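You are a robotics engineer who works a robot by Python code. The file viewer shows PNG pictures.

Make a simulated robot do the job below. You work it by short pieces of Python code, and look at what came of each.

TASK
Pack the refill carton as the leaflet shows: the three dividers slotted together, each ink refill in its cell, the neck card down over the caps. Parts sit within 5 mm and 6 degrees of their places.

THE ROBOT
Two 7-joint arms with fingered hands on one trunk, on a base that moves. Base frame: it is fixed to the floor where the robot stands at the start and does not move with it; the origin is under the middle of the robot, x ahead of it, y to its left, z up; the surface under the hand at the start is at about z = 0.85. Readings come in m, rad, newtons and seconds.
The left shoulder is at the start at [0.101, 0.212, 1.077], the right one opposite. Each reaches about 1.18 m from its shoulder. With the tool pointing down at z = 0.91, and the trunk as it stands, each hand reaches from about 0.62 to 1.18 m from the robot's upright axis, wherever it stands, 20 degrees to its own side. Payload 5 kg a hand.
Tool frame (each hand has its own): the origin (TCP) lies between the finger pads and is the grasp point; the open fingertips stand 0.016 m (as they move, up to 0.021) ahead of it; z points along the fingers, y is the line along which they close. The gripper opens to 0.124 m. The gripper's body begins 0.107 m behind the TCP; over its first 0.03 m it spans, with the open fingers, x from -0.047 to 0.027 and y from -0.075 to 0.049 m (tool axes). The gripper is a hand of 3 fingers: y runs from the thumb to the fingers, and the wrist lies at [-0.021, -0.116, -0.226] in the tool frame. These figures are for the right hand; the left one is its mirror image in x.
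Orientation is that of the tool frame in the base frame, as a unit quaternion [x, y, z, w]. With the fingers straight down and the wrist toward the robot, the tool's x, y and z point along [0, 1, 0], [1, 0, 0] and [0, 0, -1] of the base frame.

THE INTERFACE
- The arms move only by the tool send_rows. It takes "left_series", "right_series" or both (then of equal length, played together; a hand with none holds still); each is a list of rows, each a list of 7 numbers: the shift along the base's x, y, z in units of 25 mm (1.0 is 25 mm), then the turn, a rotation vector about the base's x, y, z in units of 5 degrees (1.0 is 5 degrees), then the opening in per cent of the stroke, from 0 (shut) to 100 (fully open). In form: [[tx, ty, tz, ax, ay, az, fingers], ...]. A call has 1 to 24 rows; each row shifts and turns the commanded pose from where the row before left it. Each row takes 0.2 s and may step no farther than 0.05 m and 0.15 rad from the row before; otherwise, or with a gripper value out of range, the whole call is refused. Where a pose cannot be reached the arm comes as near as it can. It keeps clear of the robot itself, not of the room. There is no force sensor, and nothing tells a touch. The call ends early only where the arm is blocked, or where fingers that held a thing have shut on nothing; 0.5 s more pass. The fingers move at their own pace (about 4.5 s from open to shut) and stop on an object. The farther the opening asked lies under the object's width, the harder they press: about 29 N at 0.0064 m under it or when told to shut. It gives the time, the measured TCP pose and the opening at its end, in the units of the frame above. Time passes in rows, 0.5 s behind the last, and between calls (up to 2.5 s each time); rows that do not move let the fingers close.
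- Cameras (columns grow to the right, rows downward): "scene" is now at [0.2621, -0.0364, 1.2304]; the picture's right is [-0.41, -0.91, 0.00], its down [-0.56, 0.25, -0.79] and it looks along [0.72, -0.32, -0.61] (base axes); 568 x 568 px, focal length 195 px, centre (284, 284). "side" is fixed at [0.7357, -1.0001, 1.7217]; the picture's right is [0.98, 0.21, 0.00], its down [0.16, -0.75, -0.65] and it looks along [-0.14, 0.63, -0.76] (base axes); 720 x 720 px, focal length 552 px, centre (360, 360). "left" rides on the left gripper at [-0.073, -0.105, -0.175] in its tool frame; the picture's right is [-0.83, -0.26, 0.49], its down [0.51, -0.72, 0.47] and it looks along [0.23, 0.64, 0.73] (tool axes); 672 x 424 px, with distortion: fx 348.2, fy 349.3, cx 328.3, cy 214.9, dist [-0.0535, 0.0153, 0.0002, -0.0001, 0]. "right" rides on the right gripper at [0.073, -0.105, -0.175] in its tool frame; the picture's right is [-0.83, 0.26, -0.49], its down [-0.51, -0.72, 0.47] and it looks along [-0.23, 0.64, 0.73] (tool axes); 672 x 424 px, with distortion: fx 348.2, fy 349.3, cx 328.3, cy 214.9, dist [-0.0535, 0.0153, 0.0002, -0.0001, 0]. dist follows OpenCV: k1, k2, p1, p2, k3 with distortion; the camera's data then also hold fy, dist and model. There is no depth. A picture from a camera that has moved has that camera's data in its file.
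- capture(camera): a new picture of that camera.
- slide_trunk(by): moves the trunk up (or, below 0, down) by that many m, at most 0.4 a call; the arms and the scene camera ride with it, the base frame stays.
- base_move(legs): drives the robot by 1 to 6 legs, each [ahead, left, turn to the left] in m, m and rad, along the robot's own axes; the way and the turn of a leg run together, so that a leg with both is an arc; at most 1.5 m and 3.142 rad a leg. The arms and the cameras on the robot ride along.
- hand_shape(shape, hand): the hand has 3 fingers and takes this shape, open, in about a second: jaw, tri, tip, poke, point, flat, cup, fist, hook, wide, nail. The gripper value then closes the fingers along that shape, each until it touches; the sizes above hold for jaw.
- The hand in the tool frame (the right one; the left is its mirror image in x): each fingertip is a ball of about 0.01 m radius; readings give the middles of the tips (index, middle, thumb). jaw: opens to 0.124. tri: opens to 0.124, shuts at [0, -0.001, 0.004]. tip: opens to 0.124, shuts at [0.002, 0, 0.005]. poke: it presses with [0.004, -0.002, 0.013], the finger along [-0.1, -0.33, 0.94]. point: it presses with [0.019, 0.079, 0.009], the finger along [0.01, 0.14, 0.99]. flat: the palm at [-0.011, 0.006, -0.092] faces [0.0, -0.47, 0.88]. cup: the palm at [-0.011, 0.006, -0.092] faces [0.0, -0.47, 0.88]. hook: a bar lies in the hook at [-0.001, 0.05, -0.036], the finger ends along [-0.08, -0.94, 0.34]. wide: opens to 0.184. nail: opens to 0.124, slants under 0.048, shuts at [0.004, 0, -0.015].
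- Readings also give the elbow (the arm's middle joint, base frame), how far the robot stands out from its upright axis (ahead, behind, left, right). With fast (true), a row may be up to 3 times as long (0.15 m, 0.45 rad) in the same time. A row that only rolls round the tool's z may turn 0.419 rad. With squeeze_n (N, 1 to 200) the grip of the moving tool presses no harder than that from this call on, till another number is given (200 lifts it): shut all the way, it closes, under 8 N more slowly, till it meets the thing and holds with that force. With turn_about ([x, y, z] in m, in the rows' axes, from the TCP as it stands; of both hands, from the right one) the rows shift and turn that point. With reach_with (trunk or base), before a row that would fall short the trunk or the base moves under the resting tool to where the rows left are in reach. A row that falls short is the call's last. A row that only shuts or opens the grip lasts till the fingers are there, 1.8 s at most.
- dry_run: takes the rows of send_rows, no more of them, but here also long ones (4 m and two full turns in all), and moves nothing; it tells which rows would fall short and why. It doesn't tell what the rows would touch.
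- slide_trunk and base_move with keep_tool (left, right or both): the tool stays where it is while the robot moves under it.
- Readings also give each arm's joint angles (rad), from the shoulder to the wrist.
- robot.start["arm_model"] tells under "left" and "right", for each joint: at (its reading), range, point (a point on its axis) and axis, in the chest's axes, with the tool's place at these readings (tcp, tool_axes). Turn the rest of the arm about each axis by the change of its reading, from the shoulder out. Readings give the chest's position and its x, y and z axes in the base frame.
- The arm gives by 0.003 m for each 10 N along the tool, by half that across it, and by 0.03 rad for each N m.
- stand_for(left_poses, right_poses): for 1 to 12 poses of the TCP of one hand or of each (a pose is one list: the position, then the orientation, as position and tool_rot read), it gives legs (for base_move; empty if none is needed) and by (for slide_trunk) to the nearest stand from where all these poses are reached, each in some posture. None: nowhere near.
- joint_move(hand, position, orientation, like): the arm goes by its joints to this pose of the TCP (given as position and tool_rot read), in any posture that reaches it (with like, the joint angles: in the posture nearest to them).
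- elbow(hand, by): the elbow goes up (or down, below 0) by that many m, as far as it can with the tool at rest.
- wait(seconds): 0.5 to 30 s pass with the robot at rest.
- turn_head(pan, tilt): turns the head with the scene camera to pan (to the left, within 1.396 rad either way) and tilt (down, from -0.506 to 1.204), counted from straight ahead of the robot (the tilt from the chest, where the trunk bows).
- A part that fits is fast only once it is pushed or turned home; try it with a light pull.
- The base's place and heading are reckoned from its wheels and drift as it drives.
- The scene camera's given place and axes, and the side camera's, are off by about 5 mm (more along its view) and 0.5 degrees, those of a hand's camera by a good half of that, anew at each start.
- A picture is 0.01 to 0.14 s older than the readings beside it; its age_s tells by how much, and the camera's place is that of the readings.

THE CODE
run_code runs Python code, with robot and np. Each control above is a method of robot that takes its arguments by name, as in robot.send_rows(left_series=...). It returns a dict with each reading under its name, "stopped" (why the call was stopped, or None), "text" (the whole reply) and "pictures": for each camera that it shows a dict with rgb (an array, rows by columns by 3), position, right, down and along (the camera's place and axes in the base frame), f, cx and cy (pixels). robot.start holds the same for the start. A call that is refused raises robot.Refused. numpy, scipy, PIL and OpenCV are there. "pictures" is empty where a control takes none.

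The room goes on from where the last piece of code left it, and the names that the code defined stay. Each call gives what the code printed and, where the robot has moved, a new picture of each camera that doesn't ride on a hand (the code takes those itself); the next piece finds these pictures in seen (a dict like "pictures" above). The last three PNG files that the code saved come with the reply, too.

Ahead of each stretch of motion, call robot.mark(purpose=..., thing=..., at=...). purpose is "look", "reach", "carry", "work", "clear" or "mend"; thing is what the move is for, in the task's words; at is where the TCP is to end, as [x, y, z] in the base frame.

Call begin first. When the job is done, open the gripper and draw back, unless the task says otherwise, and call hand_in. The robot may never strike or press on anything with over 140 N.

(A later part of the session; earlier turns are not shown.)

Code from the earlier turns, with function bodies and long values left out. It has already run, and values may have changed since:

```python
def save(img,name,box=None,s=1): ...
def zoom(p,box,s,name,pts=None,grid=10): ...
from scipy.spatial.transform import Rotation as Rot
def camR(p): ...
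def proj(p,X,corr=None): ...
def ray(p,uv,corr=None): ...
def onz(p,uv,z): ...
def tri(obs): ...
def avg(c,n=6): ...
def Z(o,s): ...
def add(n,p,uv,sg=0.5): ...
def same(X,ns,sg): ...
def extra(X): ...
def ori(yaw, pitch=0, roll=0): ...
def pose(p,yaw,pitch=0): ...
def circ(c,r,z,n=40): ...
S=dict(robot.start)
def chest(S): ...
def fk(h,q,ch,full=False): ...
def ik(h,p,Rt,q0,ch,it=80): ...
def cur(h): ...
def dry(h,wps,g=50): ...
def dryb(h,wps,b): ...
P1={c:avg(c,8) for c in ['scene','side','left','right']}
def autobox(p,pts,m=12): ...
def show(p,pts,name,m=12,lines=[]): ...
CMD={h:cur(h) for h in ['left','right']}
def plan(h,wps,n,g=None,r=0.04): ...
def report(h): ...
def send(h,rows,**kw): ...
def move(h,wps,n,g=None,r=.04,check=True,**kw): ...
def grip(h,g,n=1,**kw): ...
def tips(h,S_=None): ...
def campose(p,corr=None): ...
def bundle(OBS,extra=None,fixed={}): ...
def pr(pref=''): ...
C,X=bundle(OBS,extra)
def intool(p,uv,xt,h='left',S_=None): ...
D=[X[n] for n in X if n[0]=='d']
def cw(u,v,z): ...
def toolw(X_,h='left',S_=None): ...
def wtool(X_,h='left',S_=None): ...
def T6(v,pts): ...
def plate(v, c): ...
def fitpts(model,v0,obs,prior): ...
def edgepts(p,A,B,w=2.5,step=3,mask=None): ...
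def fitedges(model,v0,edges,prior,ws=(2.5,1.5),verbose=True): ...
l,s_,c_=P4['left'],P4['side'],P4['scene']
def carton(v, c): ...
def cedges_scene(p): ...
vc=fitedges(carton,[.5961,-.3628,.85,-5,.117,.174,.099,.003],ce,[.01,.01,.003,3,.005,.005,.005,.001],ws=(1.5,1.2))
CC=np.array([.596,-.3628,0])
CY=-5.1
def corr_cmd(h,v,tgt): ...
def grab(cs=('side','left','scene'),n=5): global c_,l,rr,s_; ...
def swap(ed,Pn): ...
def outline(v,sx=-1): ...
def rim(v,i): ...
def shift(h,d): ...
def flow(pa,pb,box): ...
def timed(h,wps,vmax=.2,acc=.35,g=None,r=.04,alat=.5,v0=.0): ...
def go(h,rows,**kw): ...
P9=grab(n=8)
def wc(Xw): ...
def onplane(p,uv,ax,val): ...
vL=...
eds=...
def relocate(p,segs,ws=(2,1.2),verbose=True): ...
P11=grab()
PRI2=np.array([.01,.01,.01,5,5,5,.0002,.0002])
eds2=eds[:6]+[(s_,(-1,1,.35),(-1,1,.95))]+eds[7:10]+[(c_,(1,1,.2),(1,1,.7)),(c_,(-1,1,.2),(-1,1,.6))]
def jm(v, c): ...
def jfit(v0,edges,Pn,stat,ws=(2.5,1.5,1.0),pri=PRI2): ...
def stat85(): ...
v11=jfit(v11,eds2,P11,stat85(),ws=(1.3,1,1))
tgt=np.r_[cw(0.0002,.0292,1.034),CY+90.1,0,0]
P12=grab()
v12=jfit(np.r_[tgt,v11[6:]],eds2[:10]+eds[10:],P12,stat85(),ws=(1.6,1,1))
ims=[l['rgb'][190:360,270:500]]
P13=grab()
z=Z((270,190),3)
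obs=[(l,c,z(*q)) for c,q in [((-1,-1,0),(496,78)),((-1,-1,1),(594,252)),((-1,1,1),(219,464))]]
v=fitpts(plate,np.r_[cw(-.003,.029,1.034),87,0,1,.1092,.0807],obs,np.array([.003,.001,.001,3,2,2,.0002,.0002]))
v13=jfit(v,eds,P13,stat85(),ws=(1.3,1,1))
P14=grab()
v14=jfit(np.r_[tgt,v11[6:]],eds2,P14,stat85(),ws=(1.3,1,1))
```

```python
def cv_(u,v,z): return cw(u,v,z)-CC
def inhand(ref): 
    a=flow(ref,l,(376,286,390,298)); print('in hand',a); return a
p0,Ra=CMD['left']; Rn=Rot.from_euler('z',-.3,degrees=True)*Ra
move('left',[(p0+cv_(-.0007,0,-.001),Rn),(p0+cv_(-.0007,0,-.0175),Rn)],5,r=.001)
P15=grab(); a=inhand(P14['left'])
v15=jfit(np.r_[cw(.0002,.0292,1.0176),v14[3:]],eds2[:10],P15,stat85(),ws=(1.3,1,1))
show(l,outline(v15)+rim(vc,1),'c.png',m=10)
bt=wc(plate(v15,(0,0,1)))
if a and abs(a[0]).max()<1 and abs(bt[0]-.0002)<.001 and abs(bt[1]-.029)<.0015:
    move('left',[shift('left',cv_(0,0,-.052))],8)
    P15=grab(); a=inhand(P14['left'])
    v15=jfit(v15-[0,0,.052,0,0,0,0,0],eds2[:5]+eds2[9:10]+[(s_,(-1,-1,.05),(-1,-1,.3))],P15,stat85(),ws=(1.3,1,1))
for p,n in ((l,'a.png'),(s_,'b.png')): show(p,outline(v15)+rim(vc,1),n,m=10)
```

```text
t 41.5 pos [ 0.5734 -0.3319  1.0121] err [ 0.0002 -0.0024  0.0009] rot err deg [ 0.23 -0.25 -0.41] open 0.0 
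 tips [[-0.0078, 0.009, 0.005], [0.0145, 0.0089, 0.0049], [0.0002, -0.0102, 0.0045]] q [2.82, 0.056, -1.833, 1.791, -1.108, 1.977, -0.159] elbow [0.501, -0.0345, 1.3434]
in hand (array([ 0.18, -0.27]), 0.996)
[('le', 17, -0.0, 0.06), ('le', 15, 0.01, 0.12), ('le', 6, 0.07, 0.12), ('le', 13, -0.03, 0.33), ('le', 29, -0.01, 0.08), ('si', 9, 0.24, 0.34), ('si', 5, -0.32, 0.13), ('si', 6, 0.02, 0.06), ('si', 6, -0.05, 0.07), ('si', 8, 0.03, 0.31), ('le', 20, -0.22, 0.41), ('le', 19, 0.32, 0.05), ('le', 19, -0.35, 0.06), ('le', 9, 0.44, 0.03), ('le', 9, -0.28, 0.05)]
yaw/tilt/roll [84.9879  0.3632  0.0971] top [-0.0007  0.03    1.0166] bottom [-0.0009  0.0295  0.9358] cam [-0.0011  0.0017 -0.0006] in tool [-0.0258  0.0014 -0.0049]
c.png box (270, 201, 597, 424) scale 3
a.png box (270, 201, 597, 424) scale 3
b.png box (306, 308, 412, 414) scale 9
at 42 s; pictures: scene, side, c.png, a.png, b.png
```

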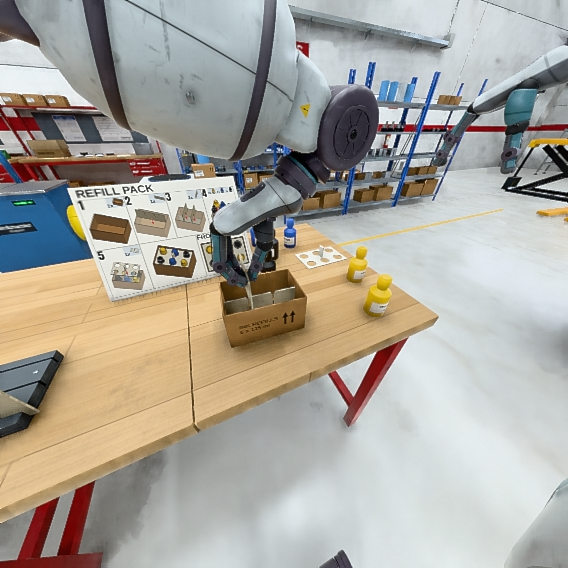

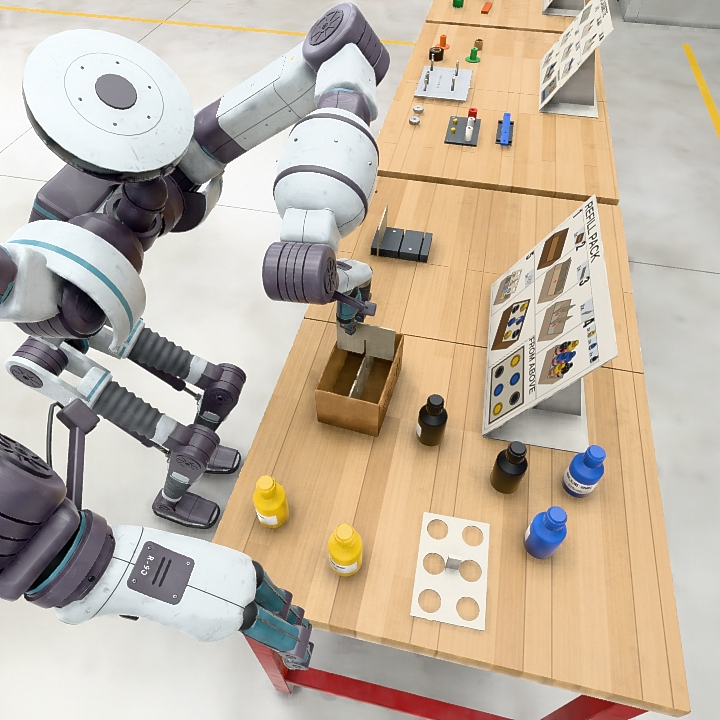

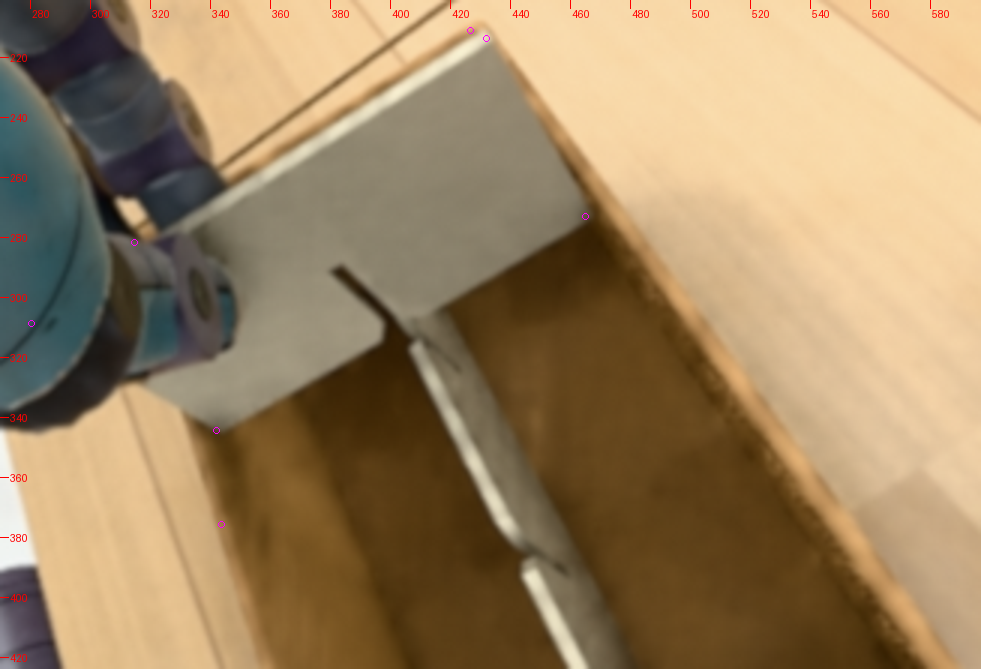

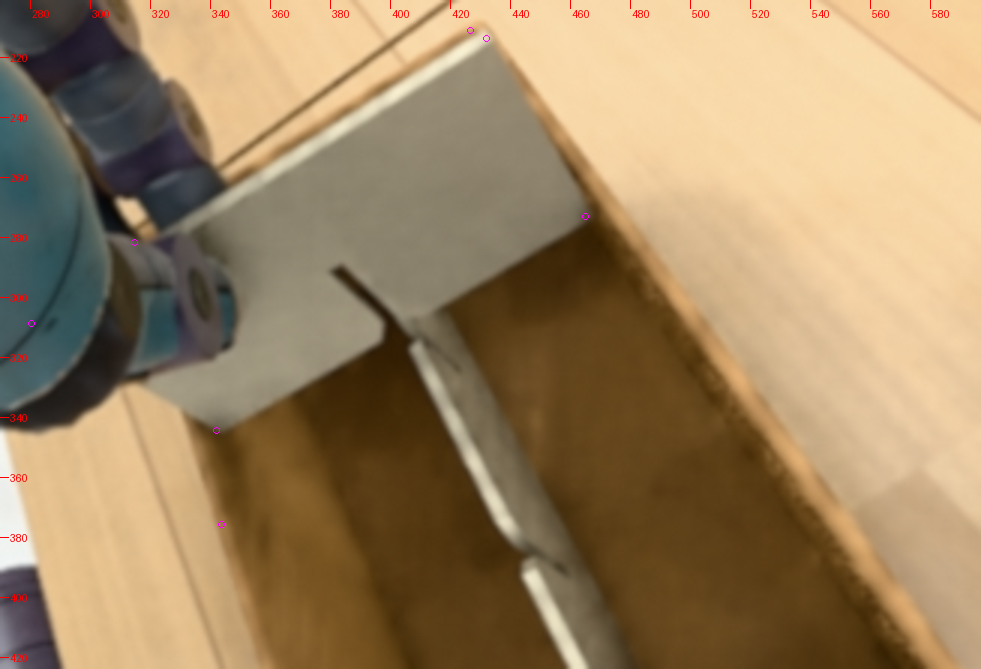

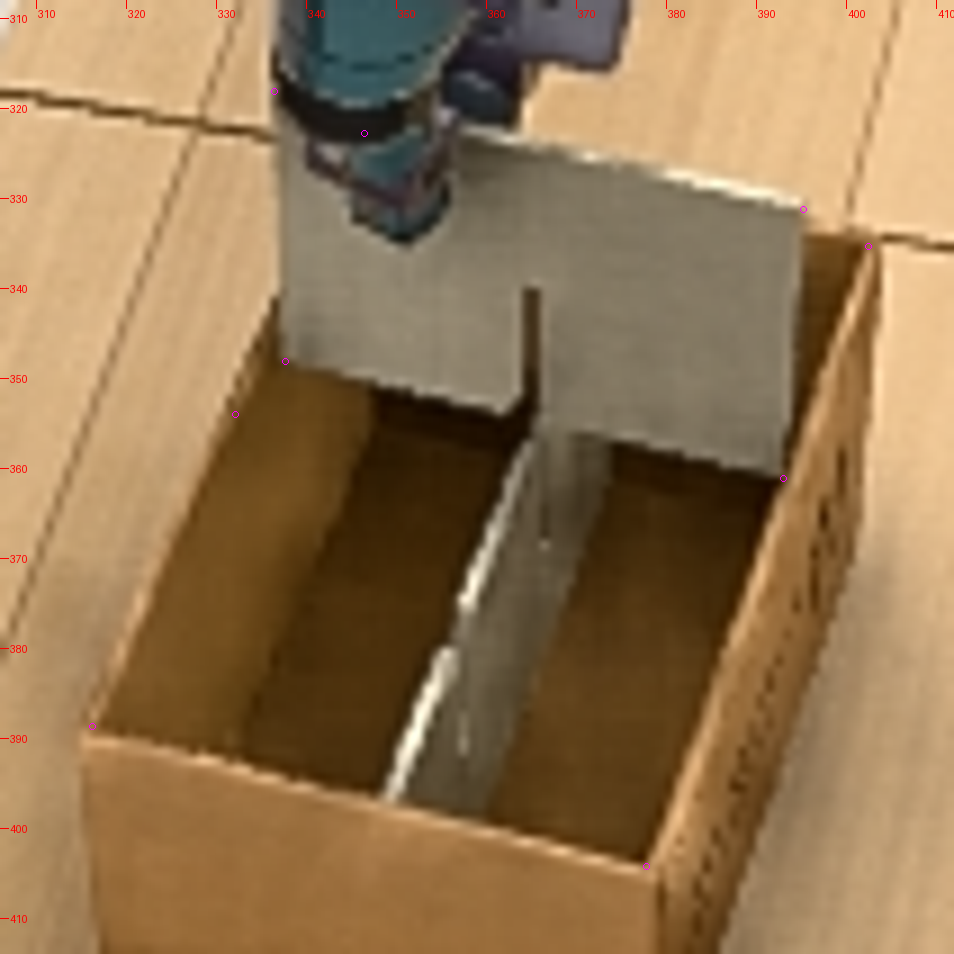

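```python
move('left',[shift('left',cv_(.0008,-.0005,-.015)),shift('left',cv_(.0008,-.0005,-.054))],8,r=.005)
P16=grab(); a=inhand(P14['left']); print(flow(P14['left'],l,(350,240,400,270)))
v16=jfit(np.r_[cw(0,.0295,.9626),v15[3:]],eds2[:5]+eds2[9:10]+[(s_,(-1,-1,.05),(-1,-1,.3))],P16,stat85(),ws=(1.3,1,1))
for p,n in ((l,'a.png'),(s_,'b.png'),(c_,'c.png')): show(p,outline(v16)+rim(vc,1),n,m=10)
```

```text
t 43.4 pos [ 0.5754 -0.3302  0.9592] err [ 0.0015 -0.0001  0.002 ] rot err deg [ 0.11 -0.36 -0.3 ] open 0.0 
 tips [[-0.0078, 0.009, 0.005], [0.0145, 0.0089, 0.0049], [0.0002, -0.0102, 0.0045]] q [2.758, 0.038, -1.88, 1.82, -1.155, 1.918, -0.113] elbow [0.5137, -0.0415, 1.3189]
in hand (array([-3.22, -5.65]), 0.761)
None
[('le', 11, -0.07, 0.13), ('le', 15, 0.07, 0.14), ('le', 7, -0.02, 0.14), ('le', 2, -0.08, 0.42), ('le', 29, -0.0, 0.12), ('si', 9, 0.01, 0.08), ('si', 2, 0.06, 0.47), ('le', 10, 0.02, 0.19), ('le', 2, 0.6, 0.07), ('le', 22, -0.04, 0.16), ('le', 14, 0.03, 0.05)]
yaw/tilt/roll [84.7868  0.885  -0.4333] top [0.0006 0.0328 0.9581] bottom [0.0012 0.0316 0.8774] cam [ 0.0011 -0.     -0.0005] in tool [-0.0228  0.0033  0.0009]
a.png box (265, 163, 596, 424) scale 3
b.png box (306, 312, 412, 414) scale 9
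c.png box (209, 259, 315, 341) scale 10
at 43 s; pictures: scene, side, a.png, b.png, c.png
```

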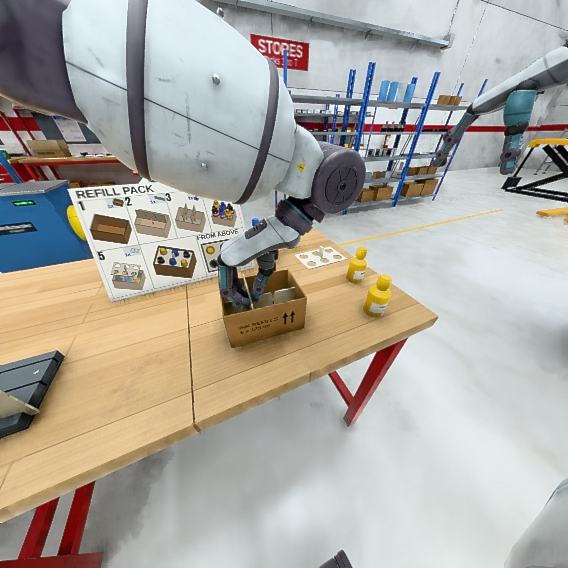

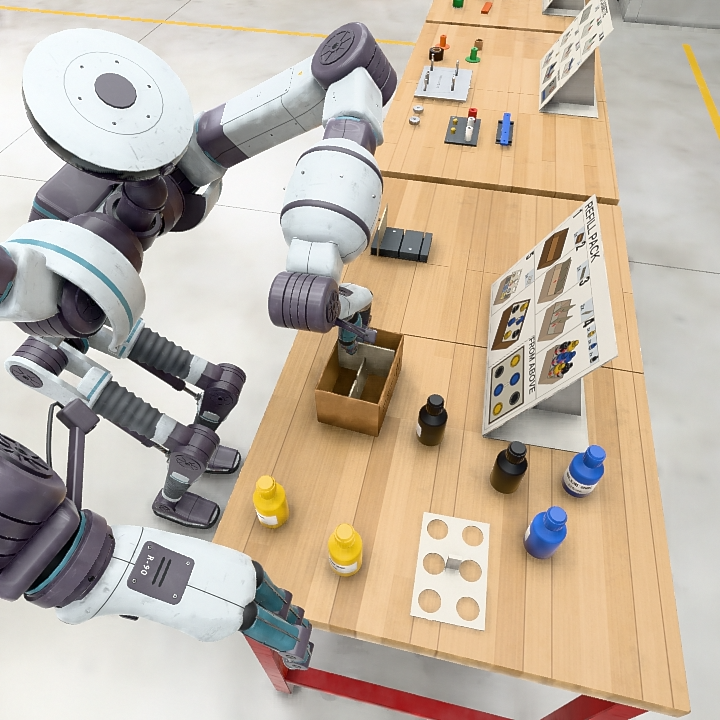

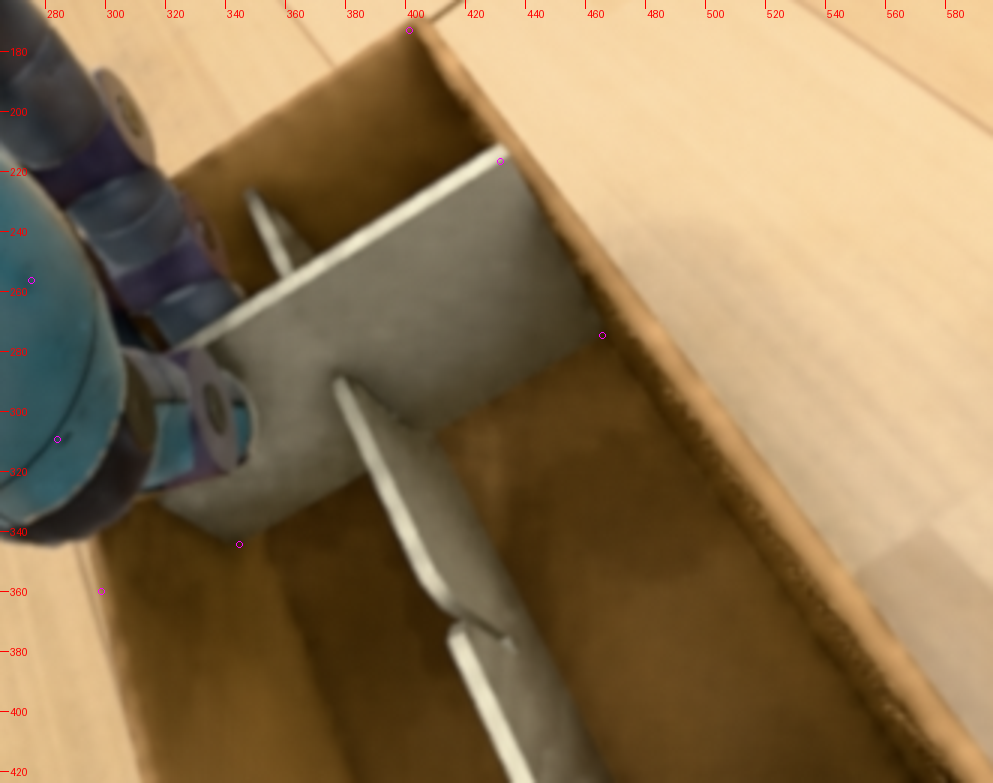

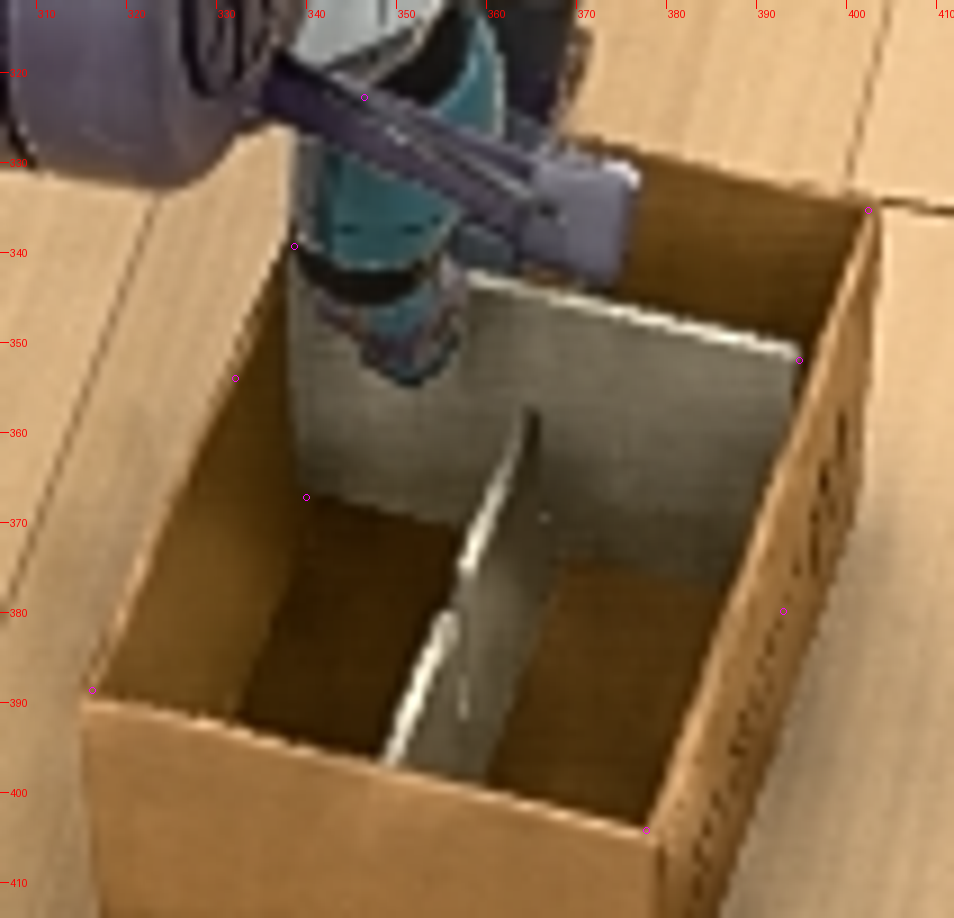

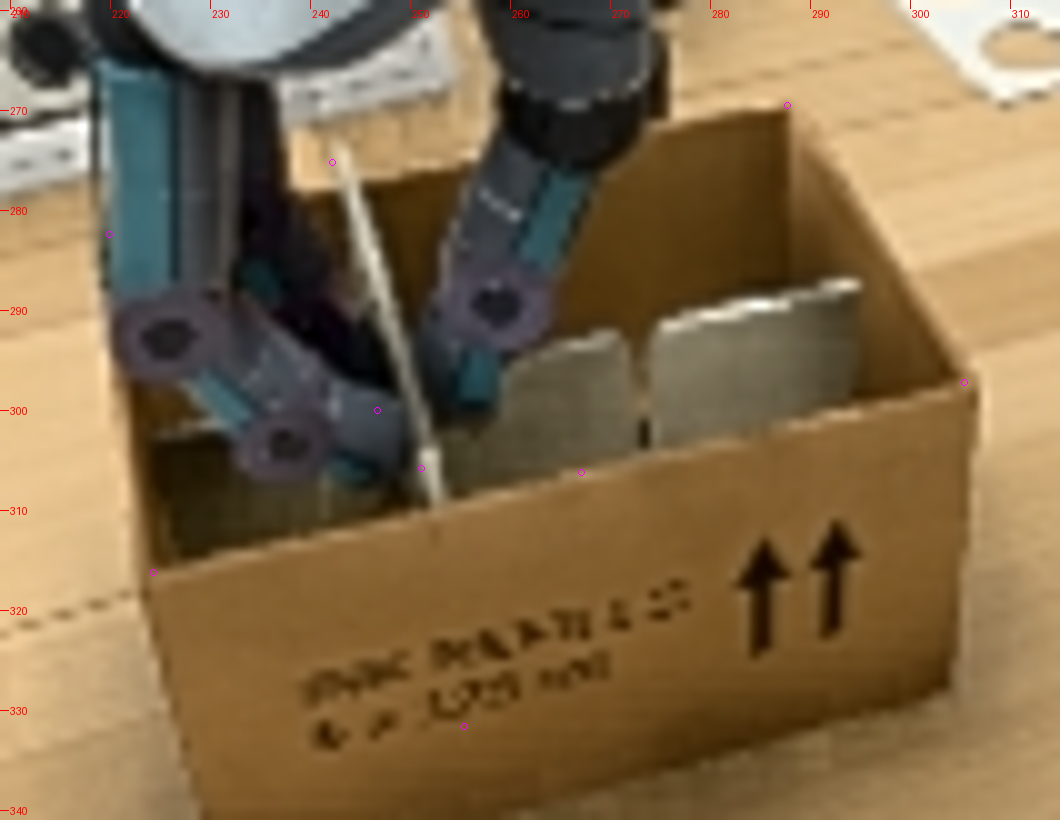

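```python
move('left',[shift('left',cv_(-.0004,0,-.0304))],6)
P17=grab()
za,zb,zc=[show(p,outline(np.r_[cw(0,.029,.9338),CY+90,0,0,v15[6:]])+rim(vc,1),n,m=10) for p,n in ((l,'a.png'),(s_,'b.png'),(c_,'c.png'))]
print('carton',flow(P1['side'],s_,(310,405,385,440)))
```

```text
t 44.9 pos [ 0.5758 -0.332   0.9286] err [ 0.0023 -0.0019  0.0018] rot err deg [ 0.34 -0.26 -0.41] open 0.0 
 tips [[-0.0078, 0.009, 0.005], [0.0145, 0.0089, 0.0049], [0.0002, -0.0102, 0.0045]] q [2.73, 0.024, -1.909, 1.831, -1.178, 1.883, -0.091] elbow [0.525, -0.0485, 1.305]
a.png box (241, 134, 598, 424) scale 3
b.png box (306, 312, 412, 414) scale 9
c.png box (209, 259, 315, 348) scale 10
carton (array([-0.17,  0.22]), 0.98)
at 45 s; pictures: scene, side, a.png, b.png, c.png
```

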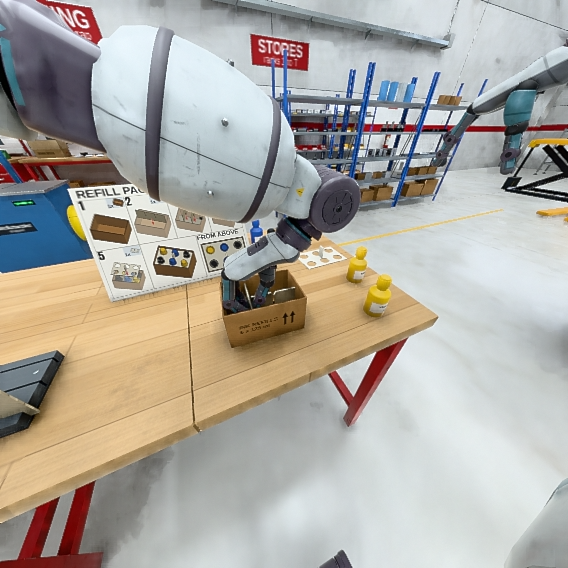

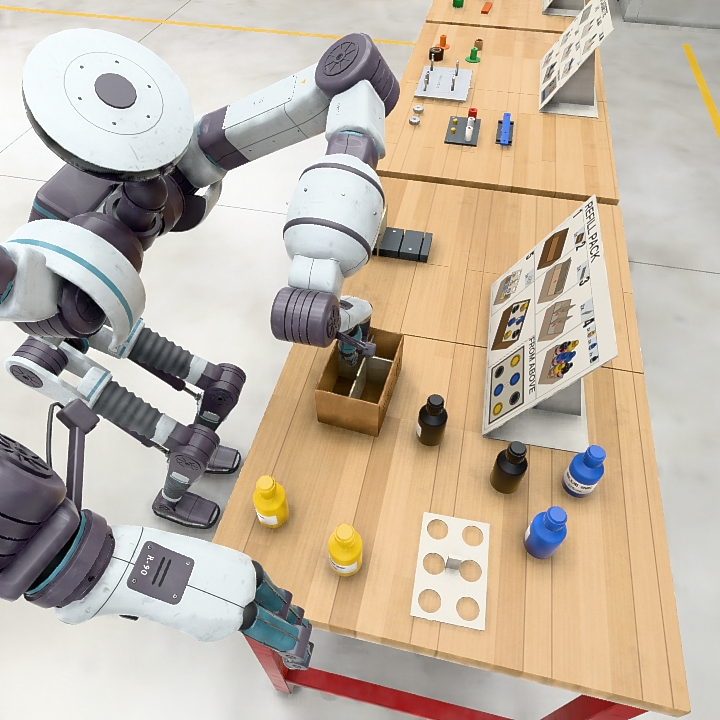

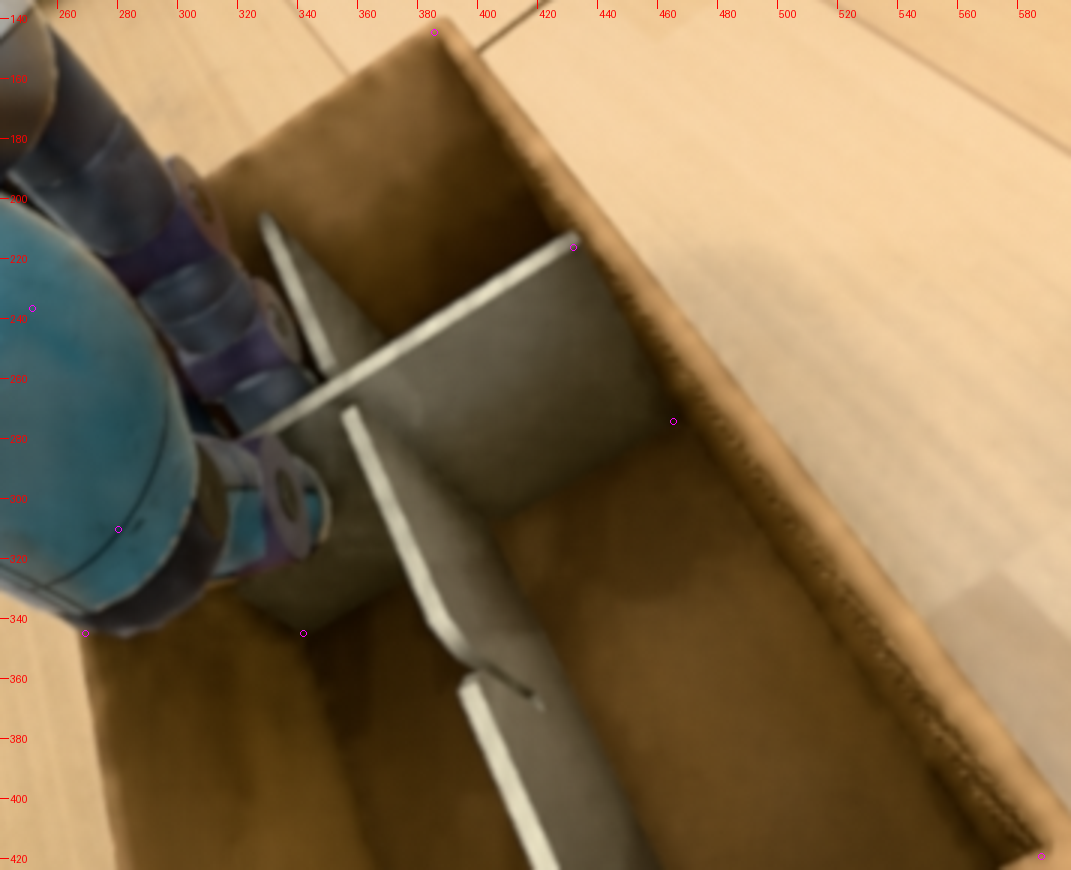

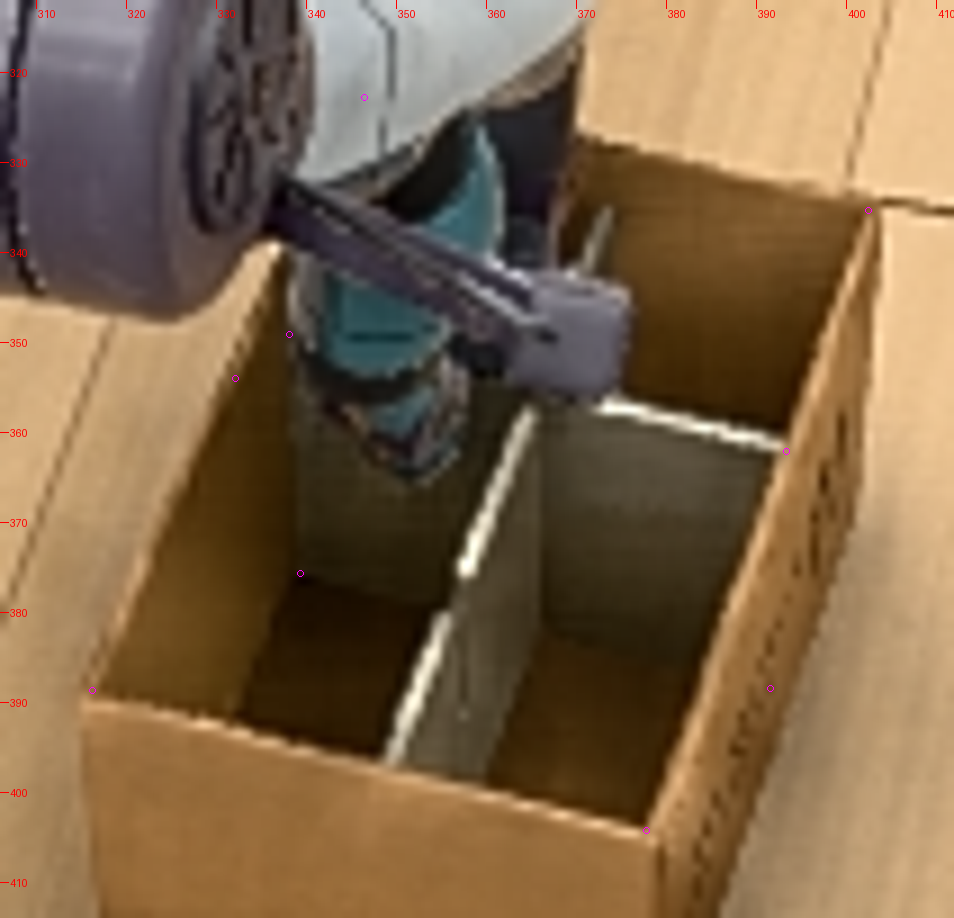

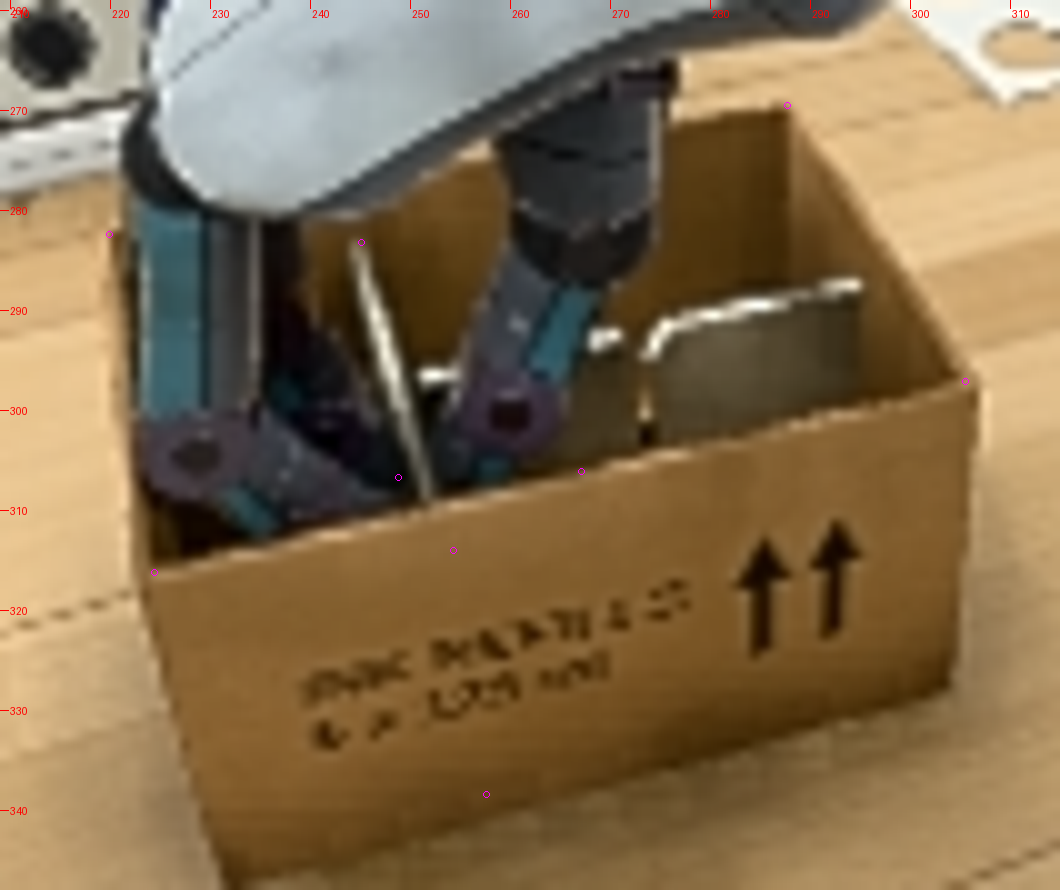

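```python
print(onz(P9['left'],Z((200,150),3)(292,727),.9372),onz(P9['left'],Z((200,150),3)(853,451),.9372),onz(P9['left'],Z((200,150),3)(706,217),.9372))
CMD1=CMD['left']
robot.mark(purpose='clear',thing='short divider',at=[.573,-.33,1.0])
grip('left',10.5)
p0,Ra=CMD['left']
wp=[(p0+[0,0,.075],Ra),([.5484,.1300,1.0],ori(-.4)),([.5484,.1300,.9305],ori(-.4))]
rows=timed('left',wp,g=[10.5]*7+[15],r=[(.04,.08),(.08,.035)],vmax=.21)
print(len(rows),dry('left',wp))
robot.mark(purpose='reach',thing='second short divider',at=[.5484,.13,.9305])
go('left',rows)
P18=grab()
zoom(l,(200,150,620,424),3,'a.png',list(proj(l,np.r_[[X['d1M'],X['d1Mb']],tips('left')])),grid=50)
show(s_,np.r_[D,tips('left')],'b.png',m=25)
zc=show(s_,rim(vc,1),'c.png',m=10,lines=[outline(vL,1)[:2]])
print('vs. first grasp',flow(P9['left'],l,(415,215,450,240)))
```

```text
[0.5492 0.157  0.9372] [0.5485 0.0484 0.9372] [0.5986 0.0481 0.9372]
t 46.3 pos [ 0.5756 -0.3324  0.9284] err [ 0.0021 -0.0023  0.0016] rot err deg [ 0.34 -0.26 -0.41] open 0.0118 
 tips [[-0.0083, 0.0158, 0.0055], [0.0149, 0.0161, 0.0047], [0.0003, -0.0179, 0.0044]] q [2.728, 0.024, -1.909, 1.831, -1.178, 1.883, -0.091] elbow [0.525, -0.0485, 1.305]
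25 every row is in reach
left fingertips at the last pose, as now bent (base frame): [[0.563, 0.123, 0.925], [0.563, 0.146, 0.925], [0.53, 0.131, 0.926]]
25 rows
t 52.0 pos [0.5495 0.1291 0.9309] err [ 0.0011 -0.0009  0.0004] rot err deg [-0.16  0.   -0.41] open 0.0172 
 tips [[-0.0071, 0.0194, 0.0054], [0.0142, 0.0188, 0.0048], [0.0002, -0.0203, 0.0046]] q [2.478, 1.604, -1.606, 2.436, -1.874, 1.292, -2.279] elbow [0.1166, 0.4527, 1.084]
b.png box (351, 177, 454, 294) scale 8
c.png box (306, 312, 412, 414) scale 9
vs. first grasp (array([ 0.58, -5.56]), 0.953)
at 52 s; pictures: scene, side, a.png, b.png, c.png
```

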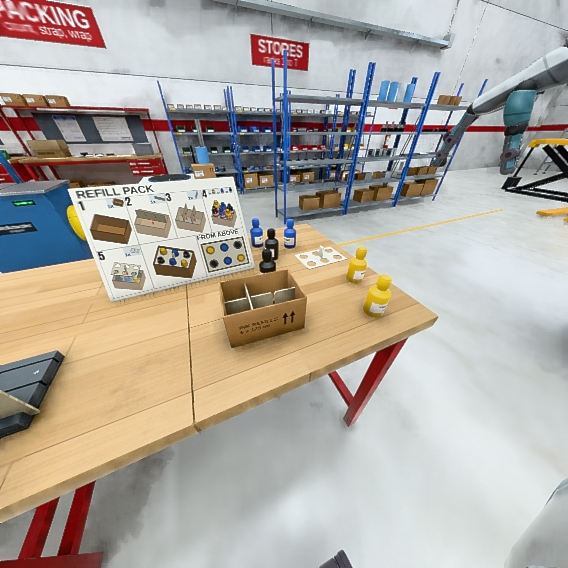

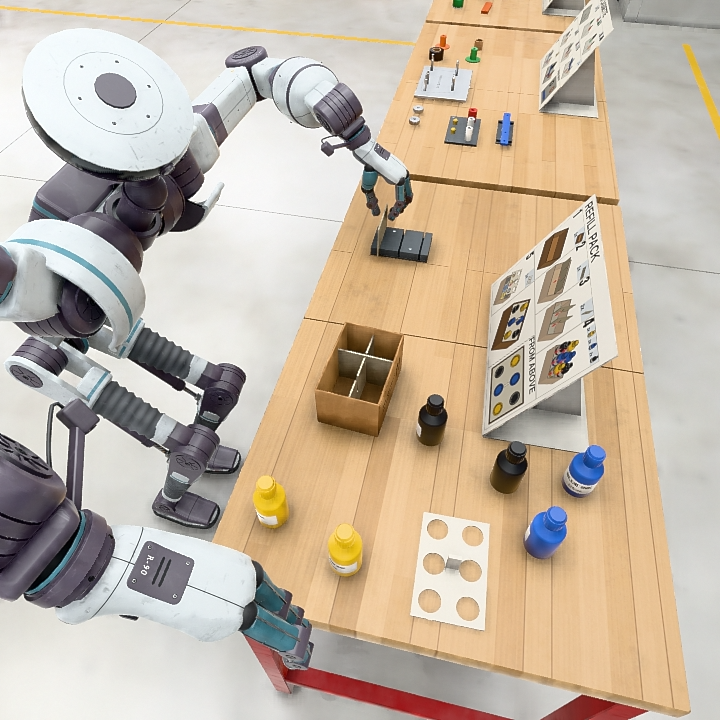

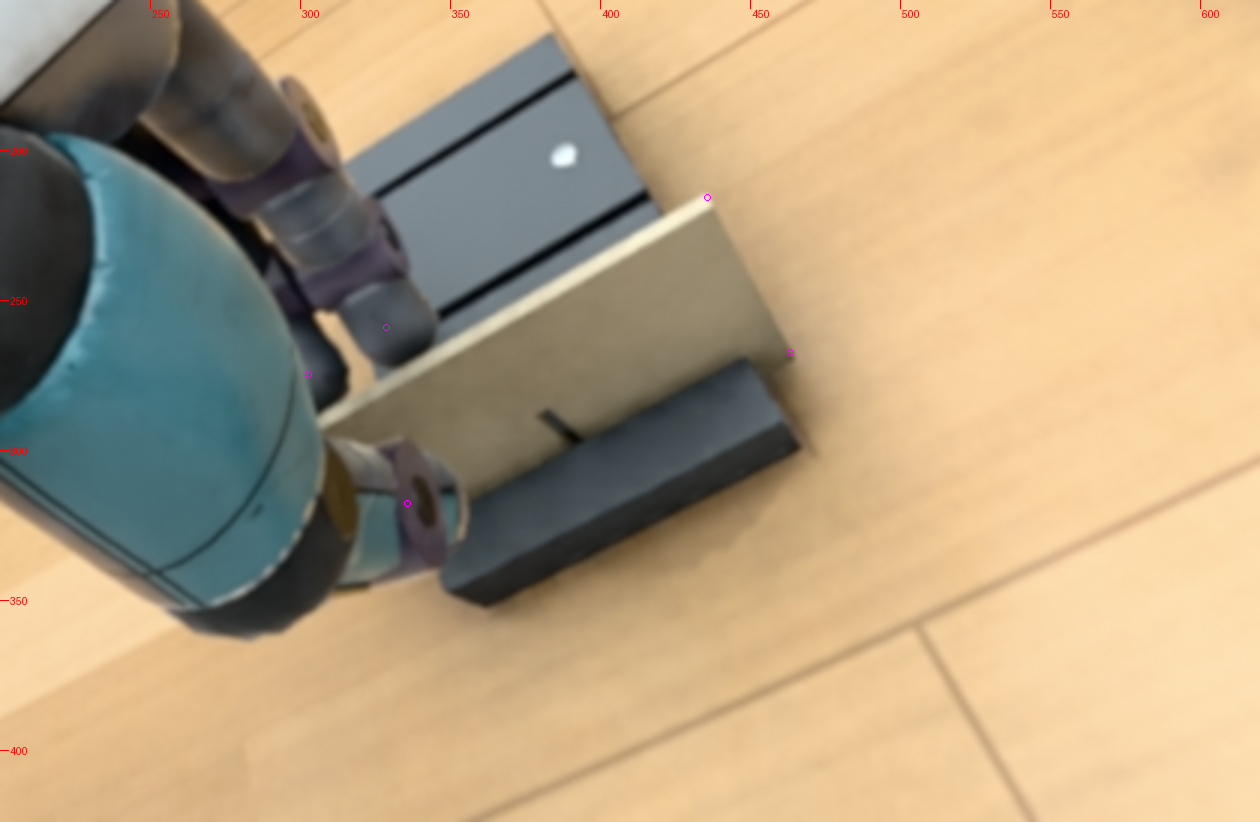

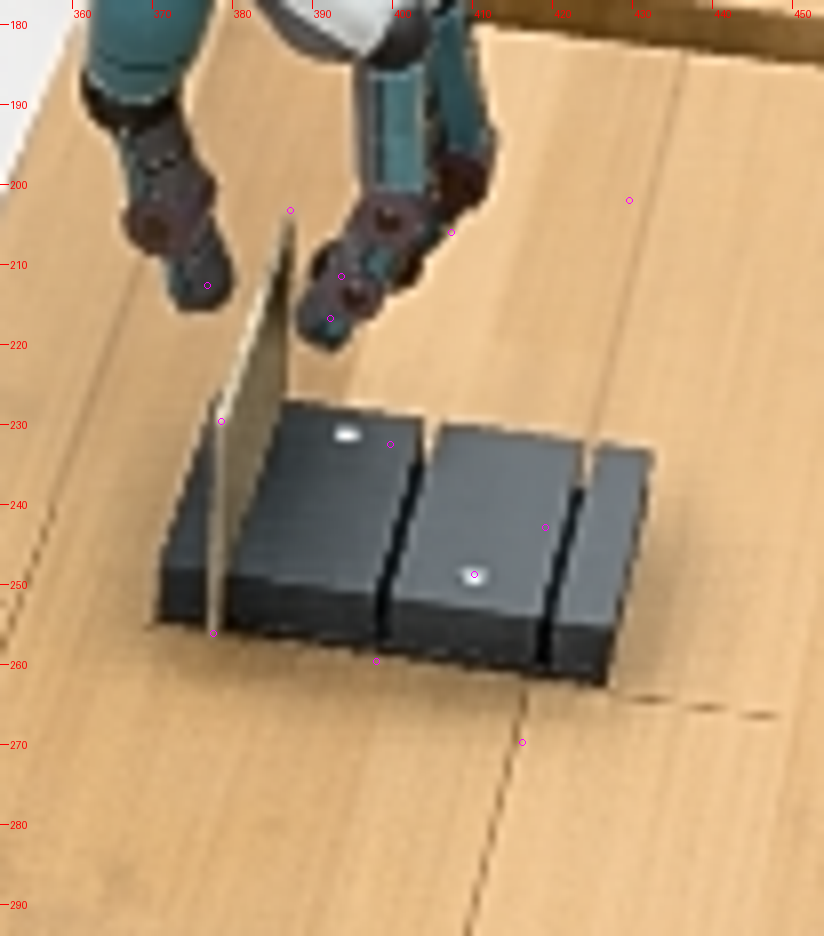

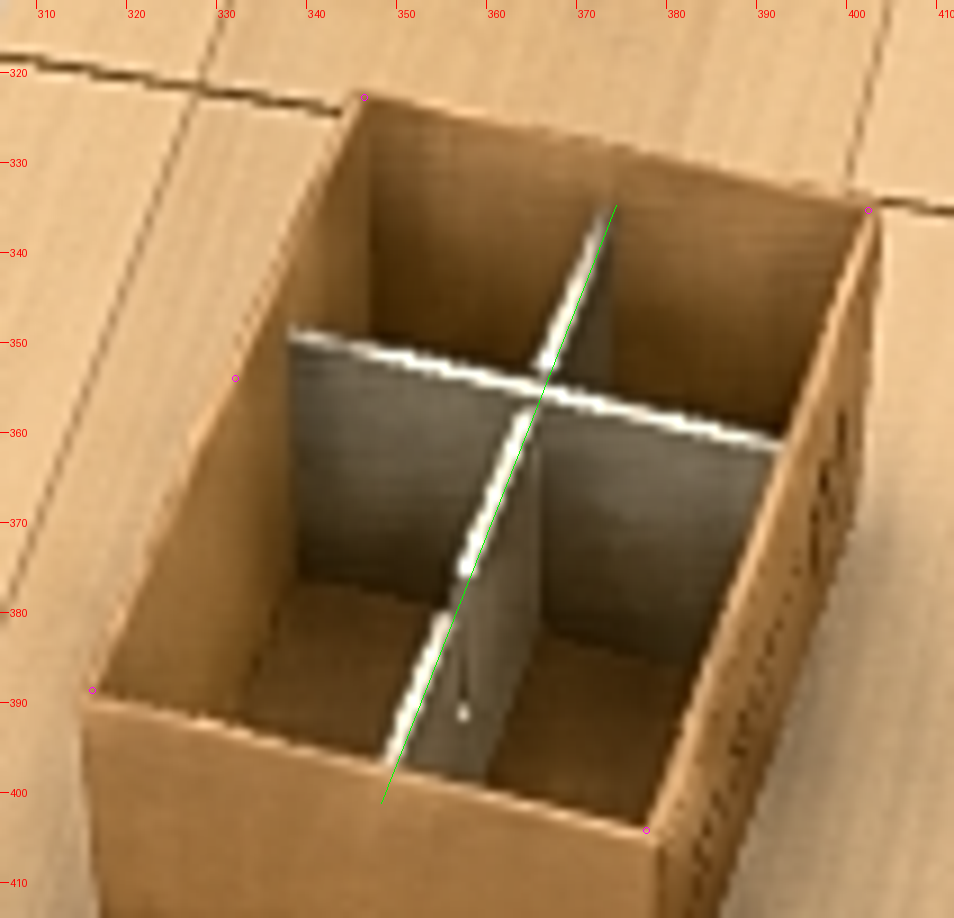

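```python
grip('left',0,squeeze_n=8)
pe=CMD1[0]+cv_(-.0002,-.0577,0)
robot.mark(purpose='carry',thing='second short divider',at=[float(a) for a in pe])
p0,Ra=CMD['left']
wp=[(p0+[0,0,.12],Ra),(np.r_[pe[:2],1.036],CMD1[1])]
rows=timed('left',wp,r=[(.085,.12)],vmax=.23); print(len(rows),dry('left',wp)); go('left',rows)
P19=grab(); S19=dict(S)
vg=np.r_[toolw([-.0255,.001,-.006]),CY+90,0,0,.1092,.0807]
print(flow(P14['left'],l,(376,286,390,298)))
za,zb,zc=[show(p,outline(vg)+rim(vc,1),n,m=15) for p,n in ((l,'a.png'),(s_,'b.png'),(c_,'c.png'))]
```

```text
t 53.3 pos [0.5496 0.1292 0.9311] err [ 0.0012 -0.0008  0.0006] rot err deg [-0.16  0.   -0.33] open 0.0003 
 tips [[-0.0089, 0.0083, 0.0055], [0.015, 0.0096, 0.0035], [-0.0001, -0.0112, 0.0017]] q [2.48, 1.604, -1.606, 2.436, -1.874, 1.292, -2.279] elbow [0.1166, 0.4527, 1.084]
23 every row is in reach
left fingertips at the last pose, as now bent (base frame): [[0.578, -0.381, 1.032], [0.554, -0.377, 1.033], [0.566, -0.399, 1.033]]
23 rows
t 58.1 pos [ 0.5695 -0.3872  1.0366] err [0.0013 0.0003 0.0006] rot err deg [ 0.12 -0.24 -0.64] open 0.0002 
 tips [[-0.0091, 0.0073, 0.0052], [0.015, 0.0089, 0.0057], [-0.0001, -0.0112, 0.0017]] q [2.831, -0.052, -1.794, 1.66, -1.073, 2.018, -0.176] elbow [0.4913, -0.0845, 1.3455]
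(array([1.87, 3.87]), 0.994)
a.png box (266, 173, 534, 424) scale 3
b.png box (301, 307, 417, 419) scale 8
c.png box (204, 223, 320, 331) scale 9
at 58 s; pictures: scene, side, a.png, b.png, c.png
```

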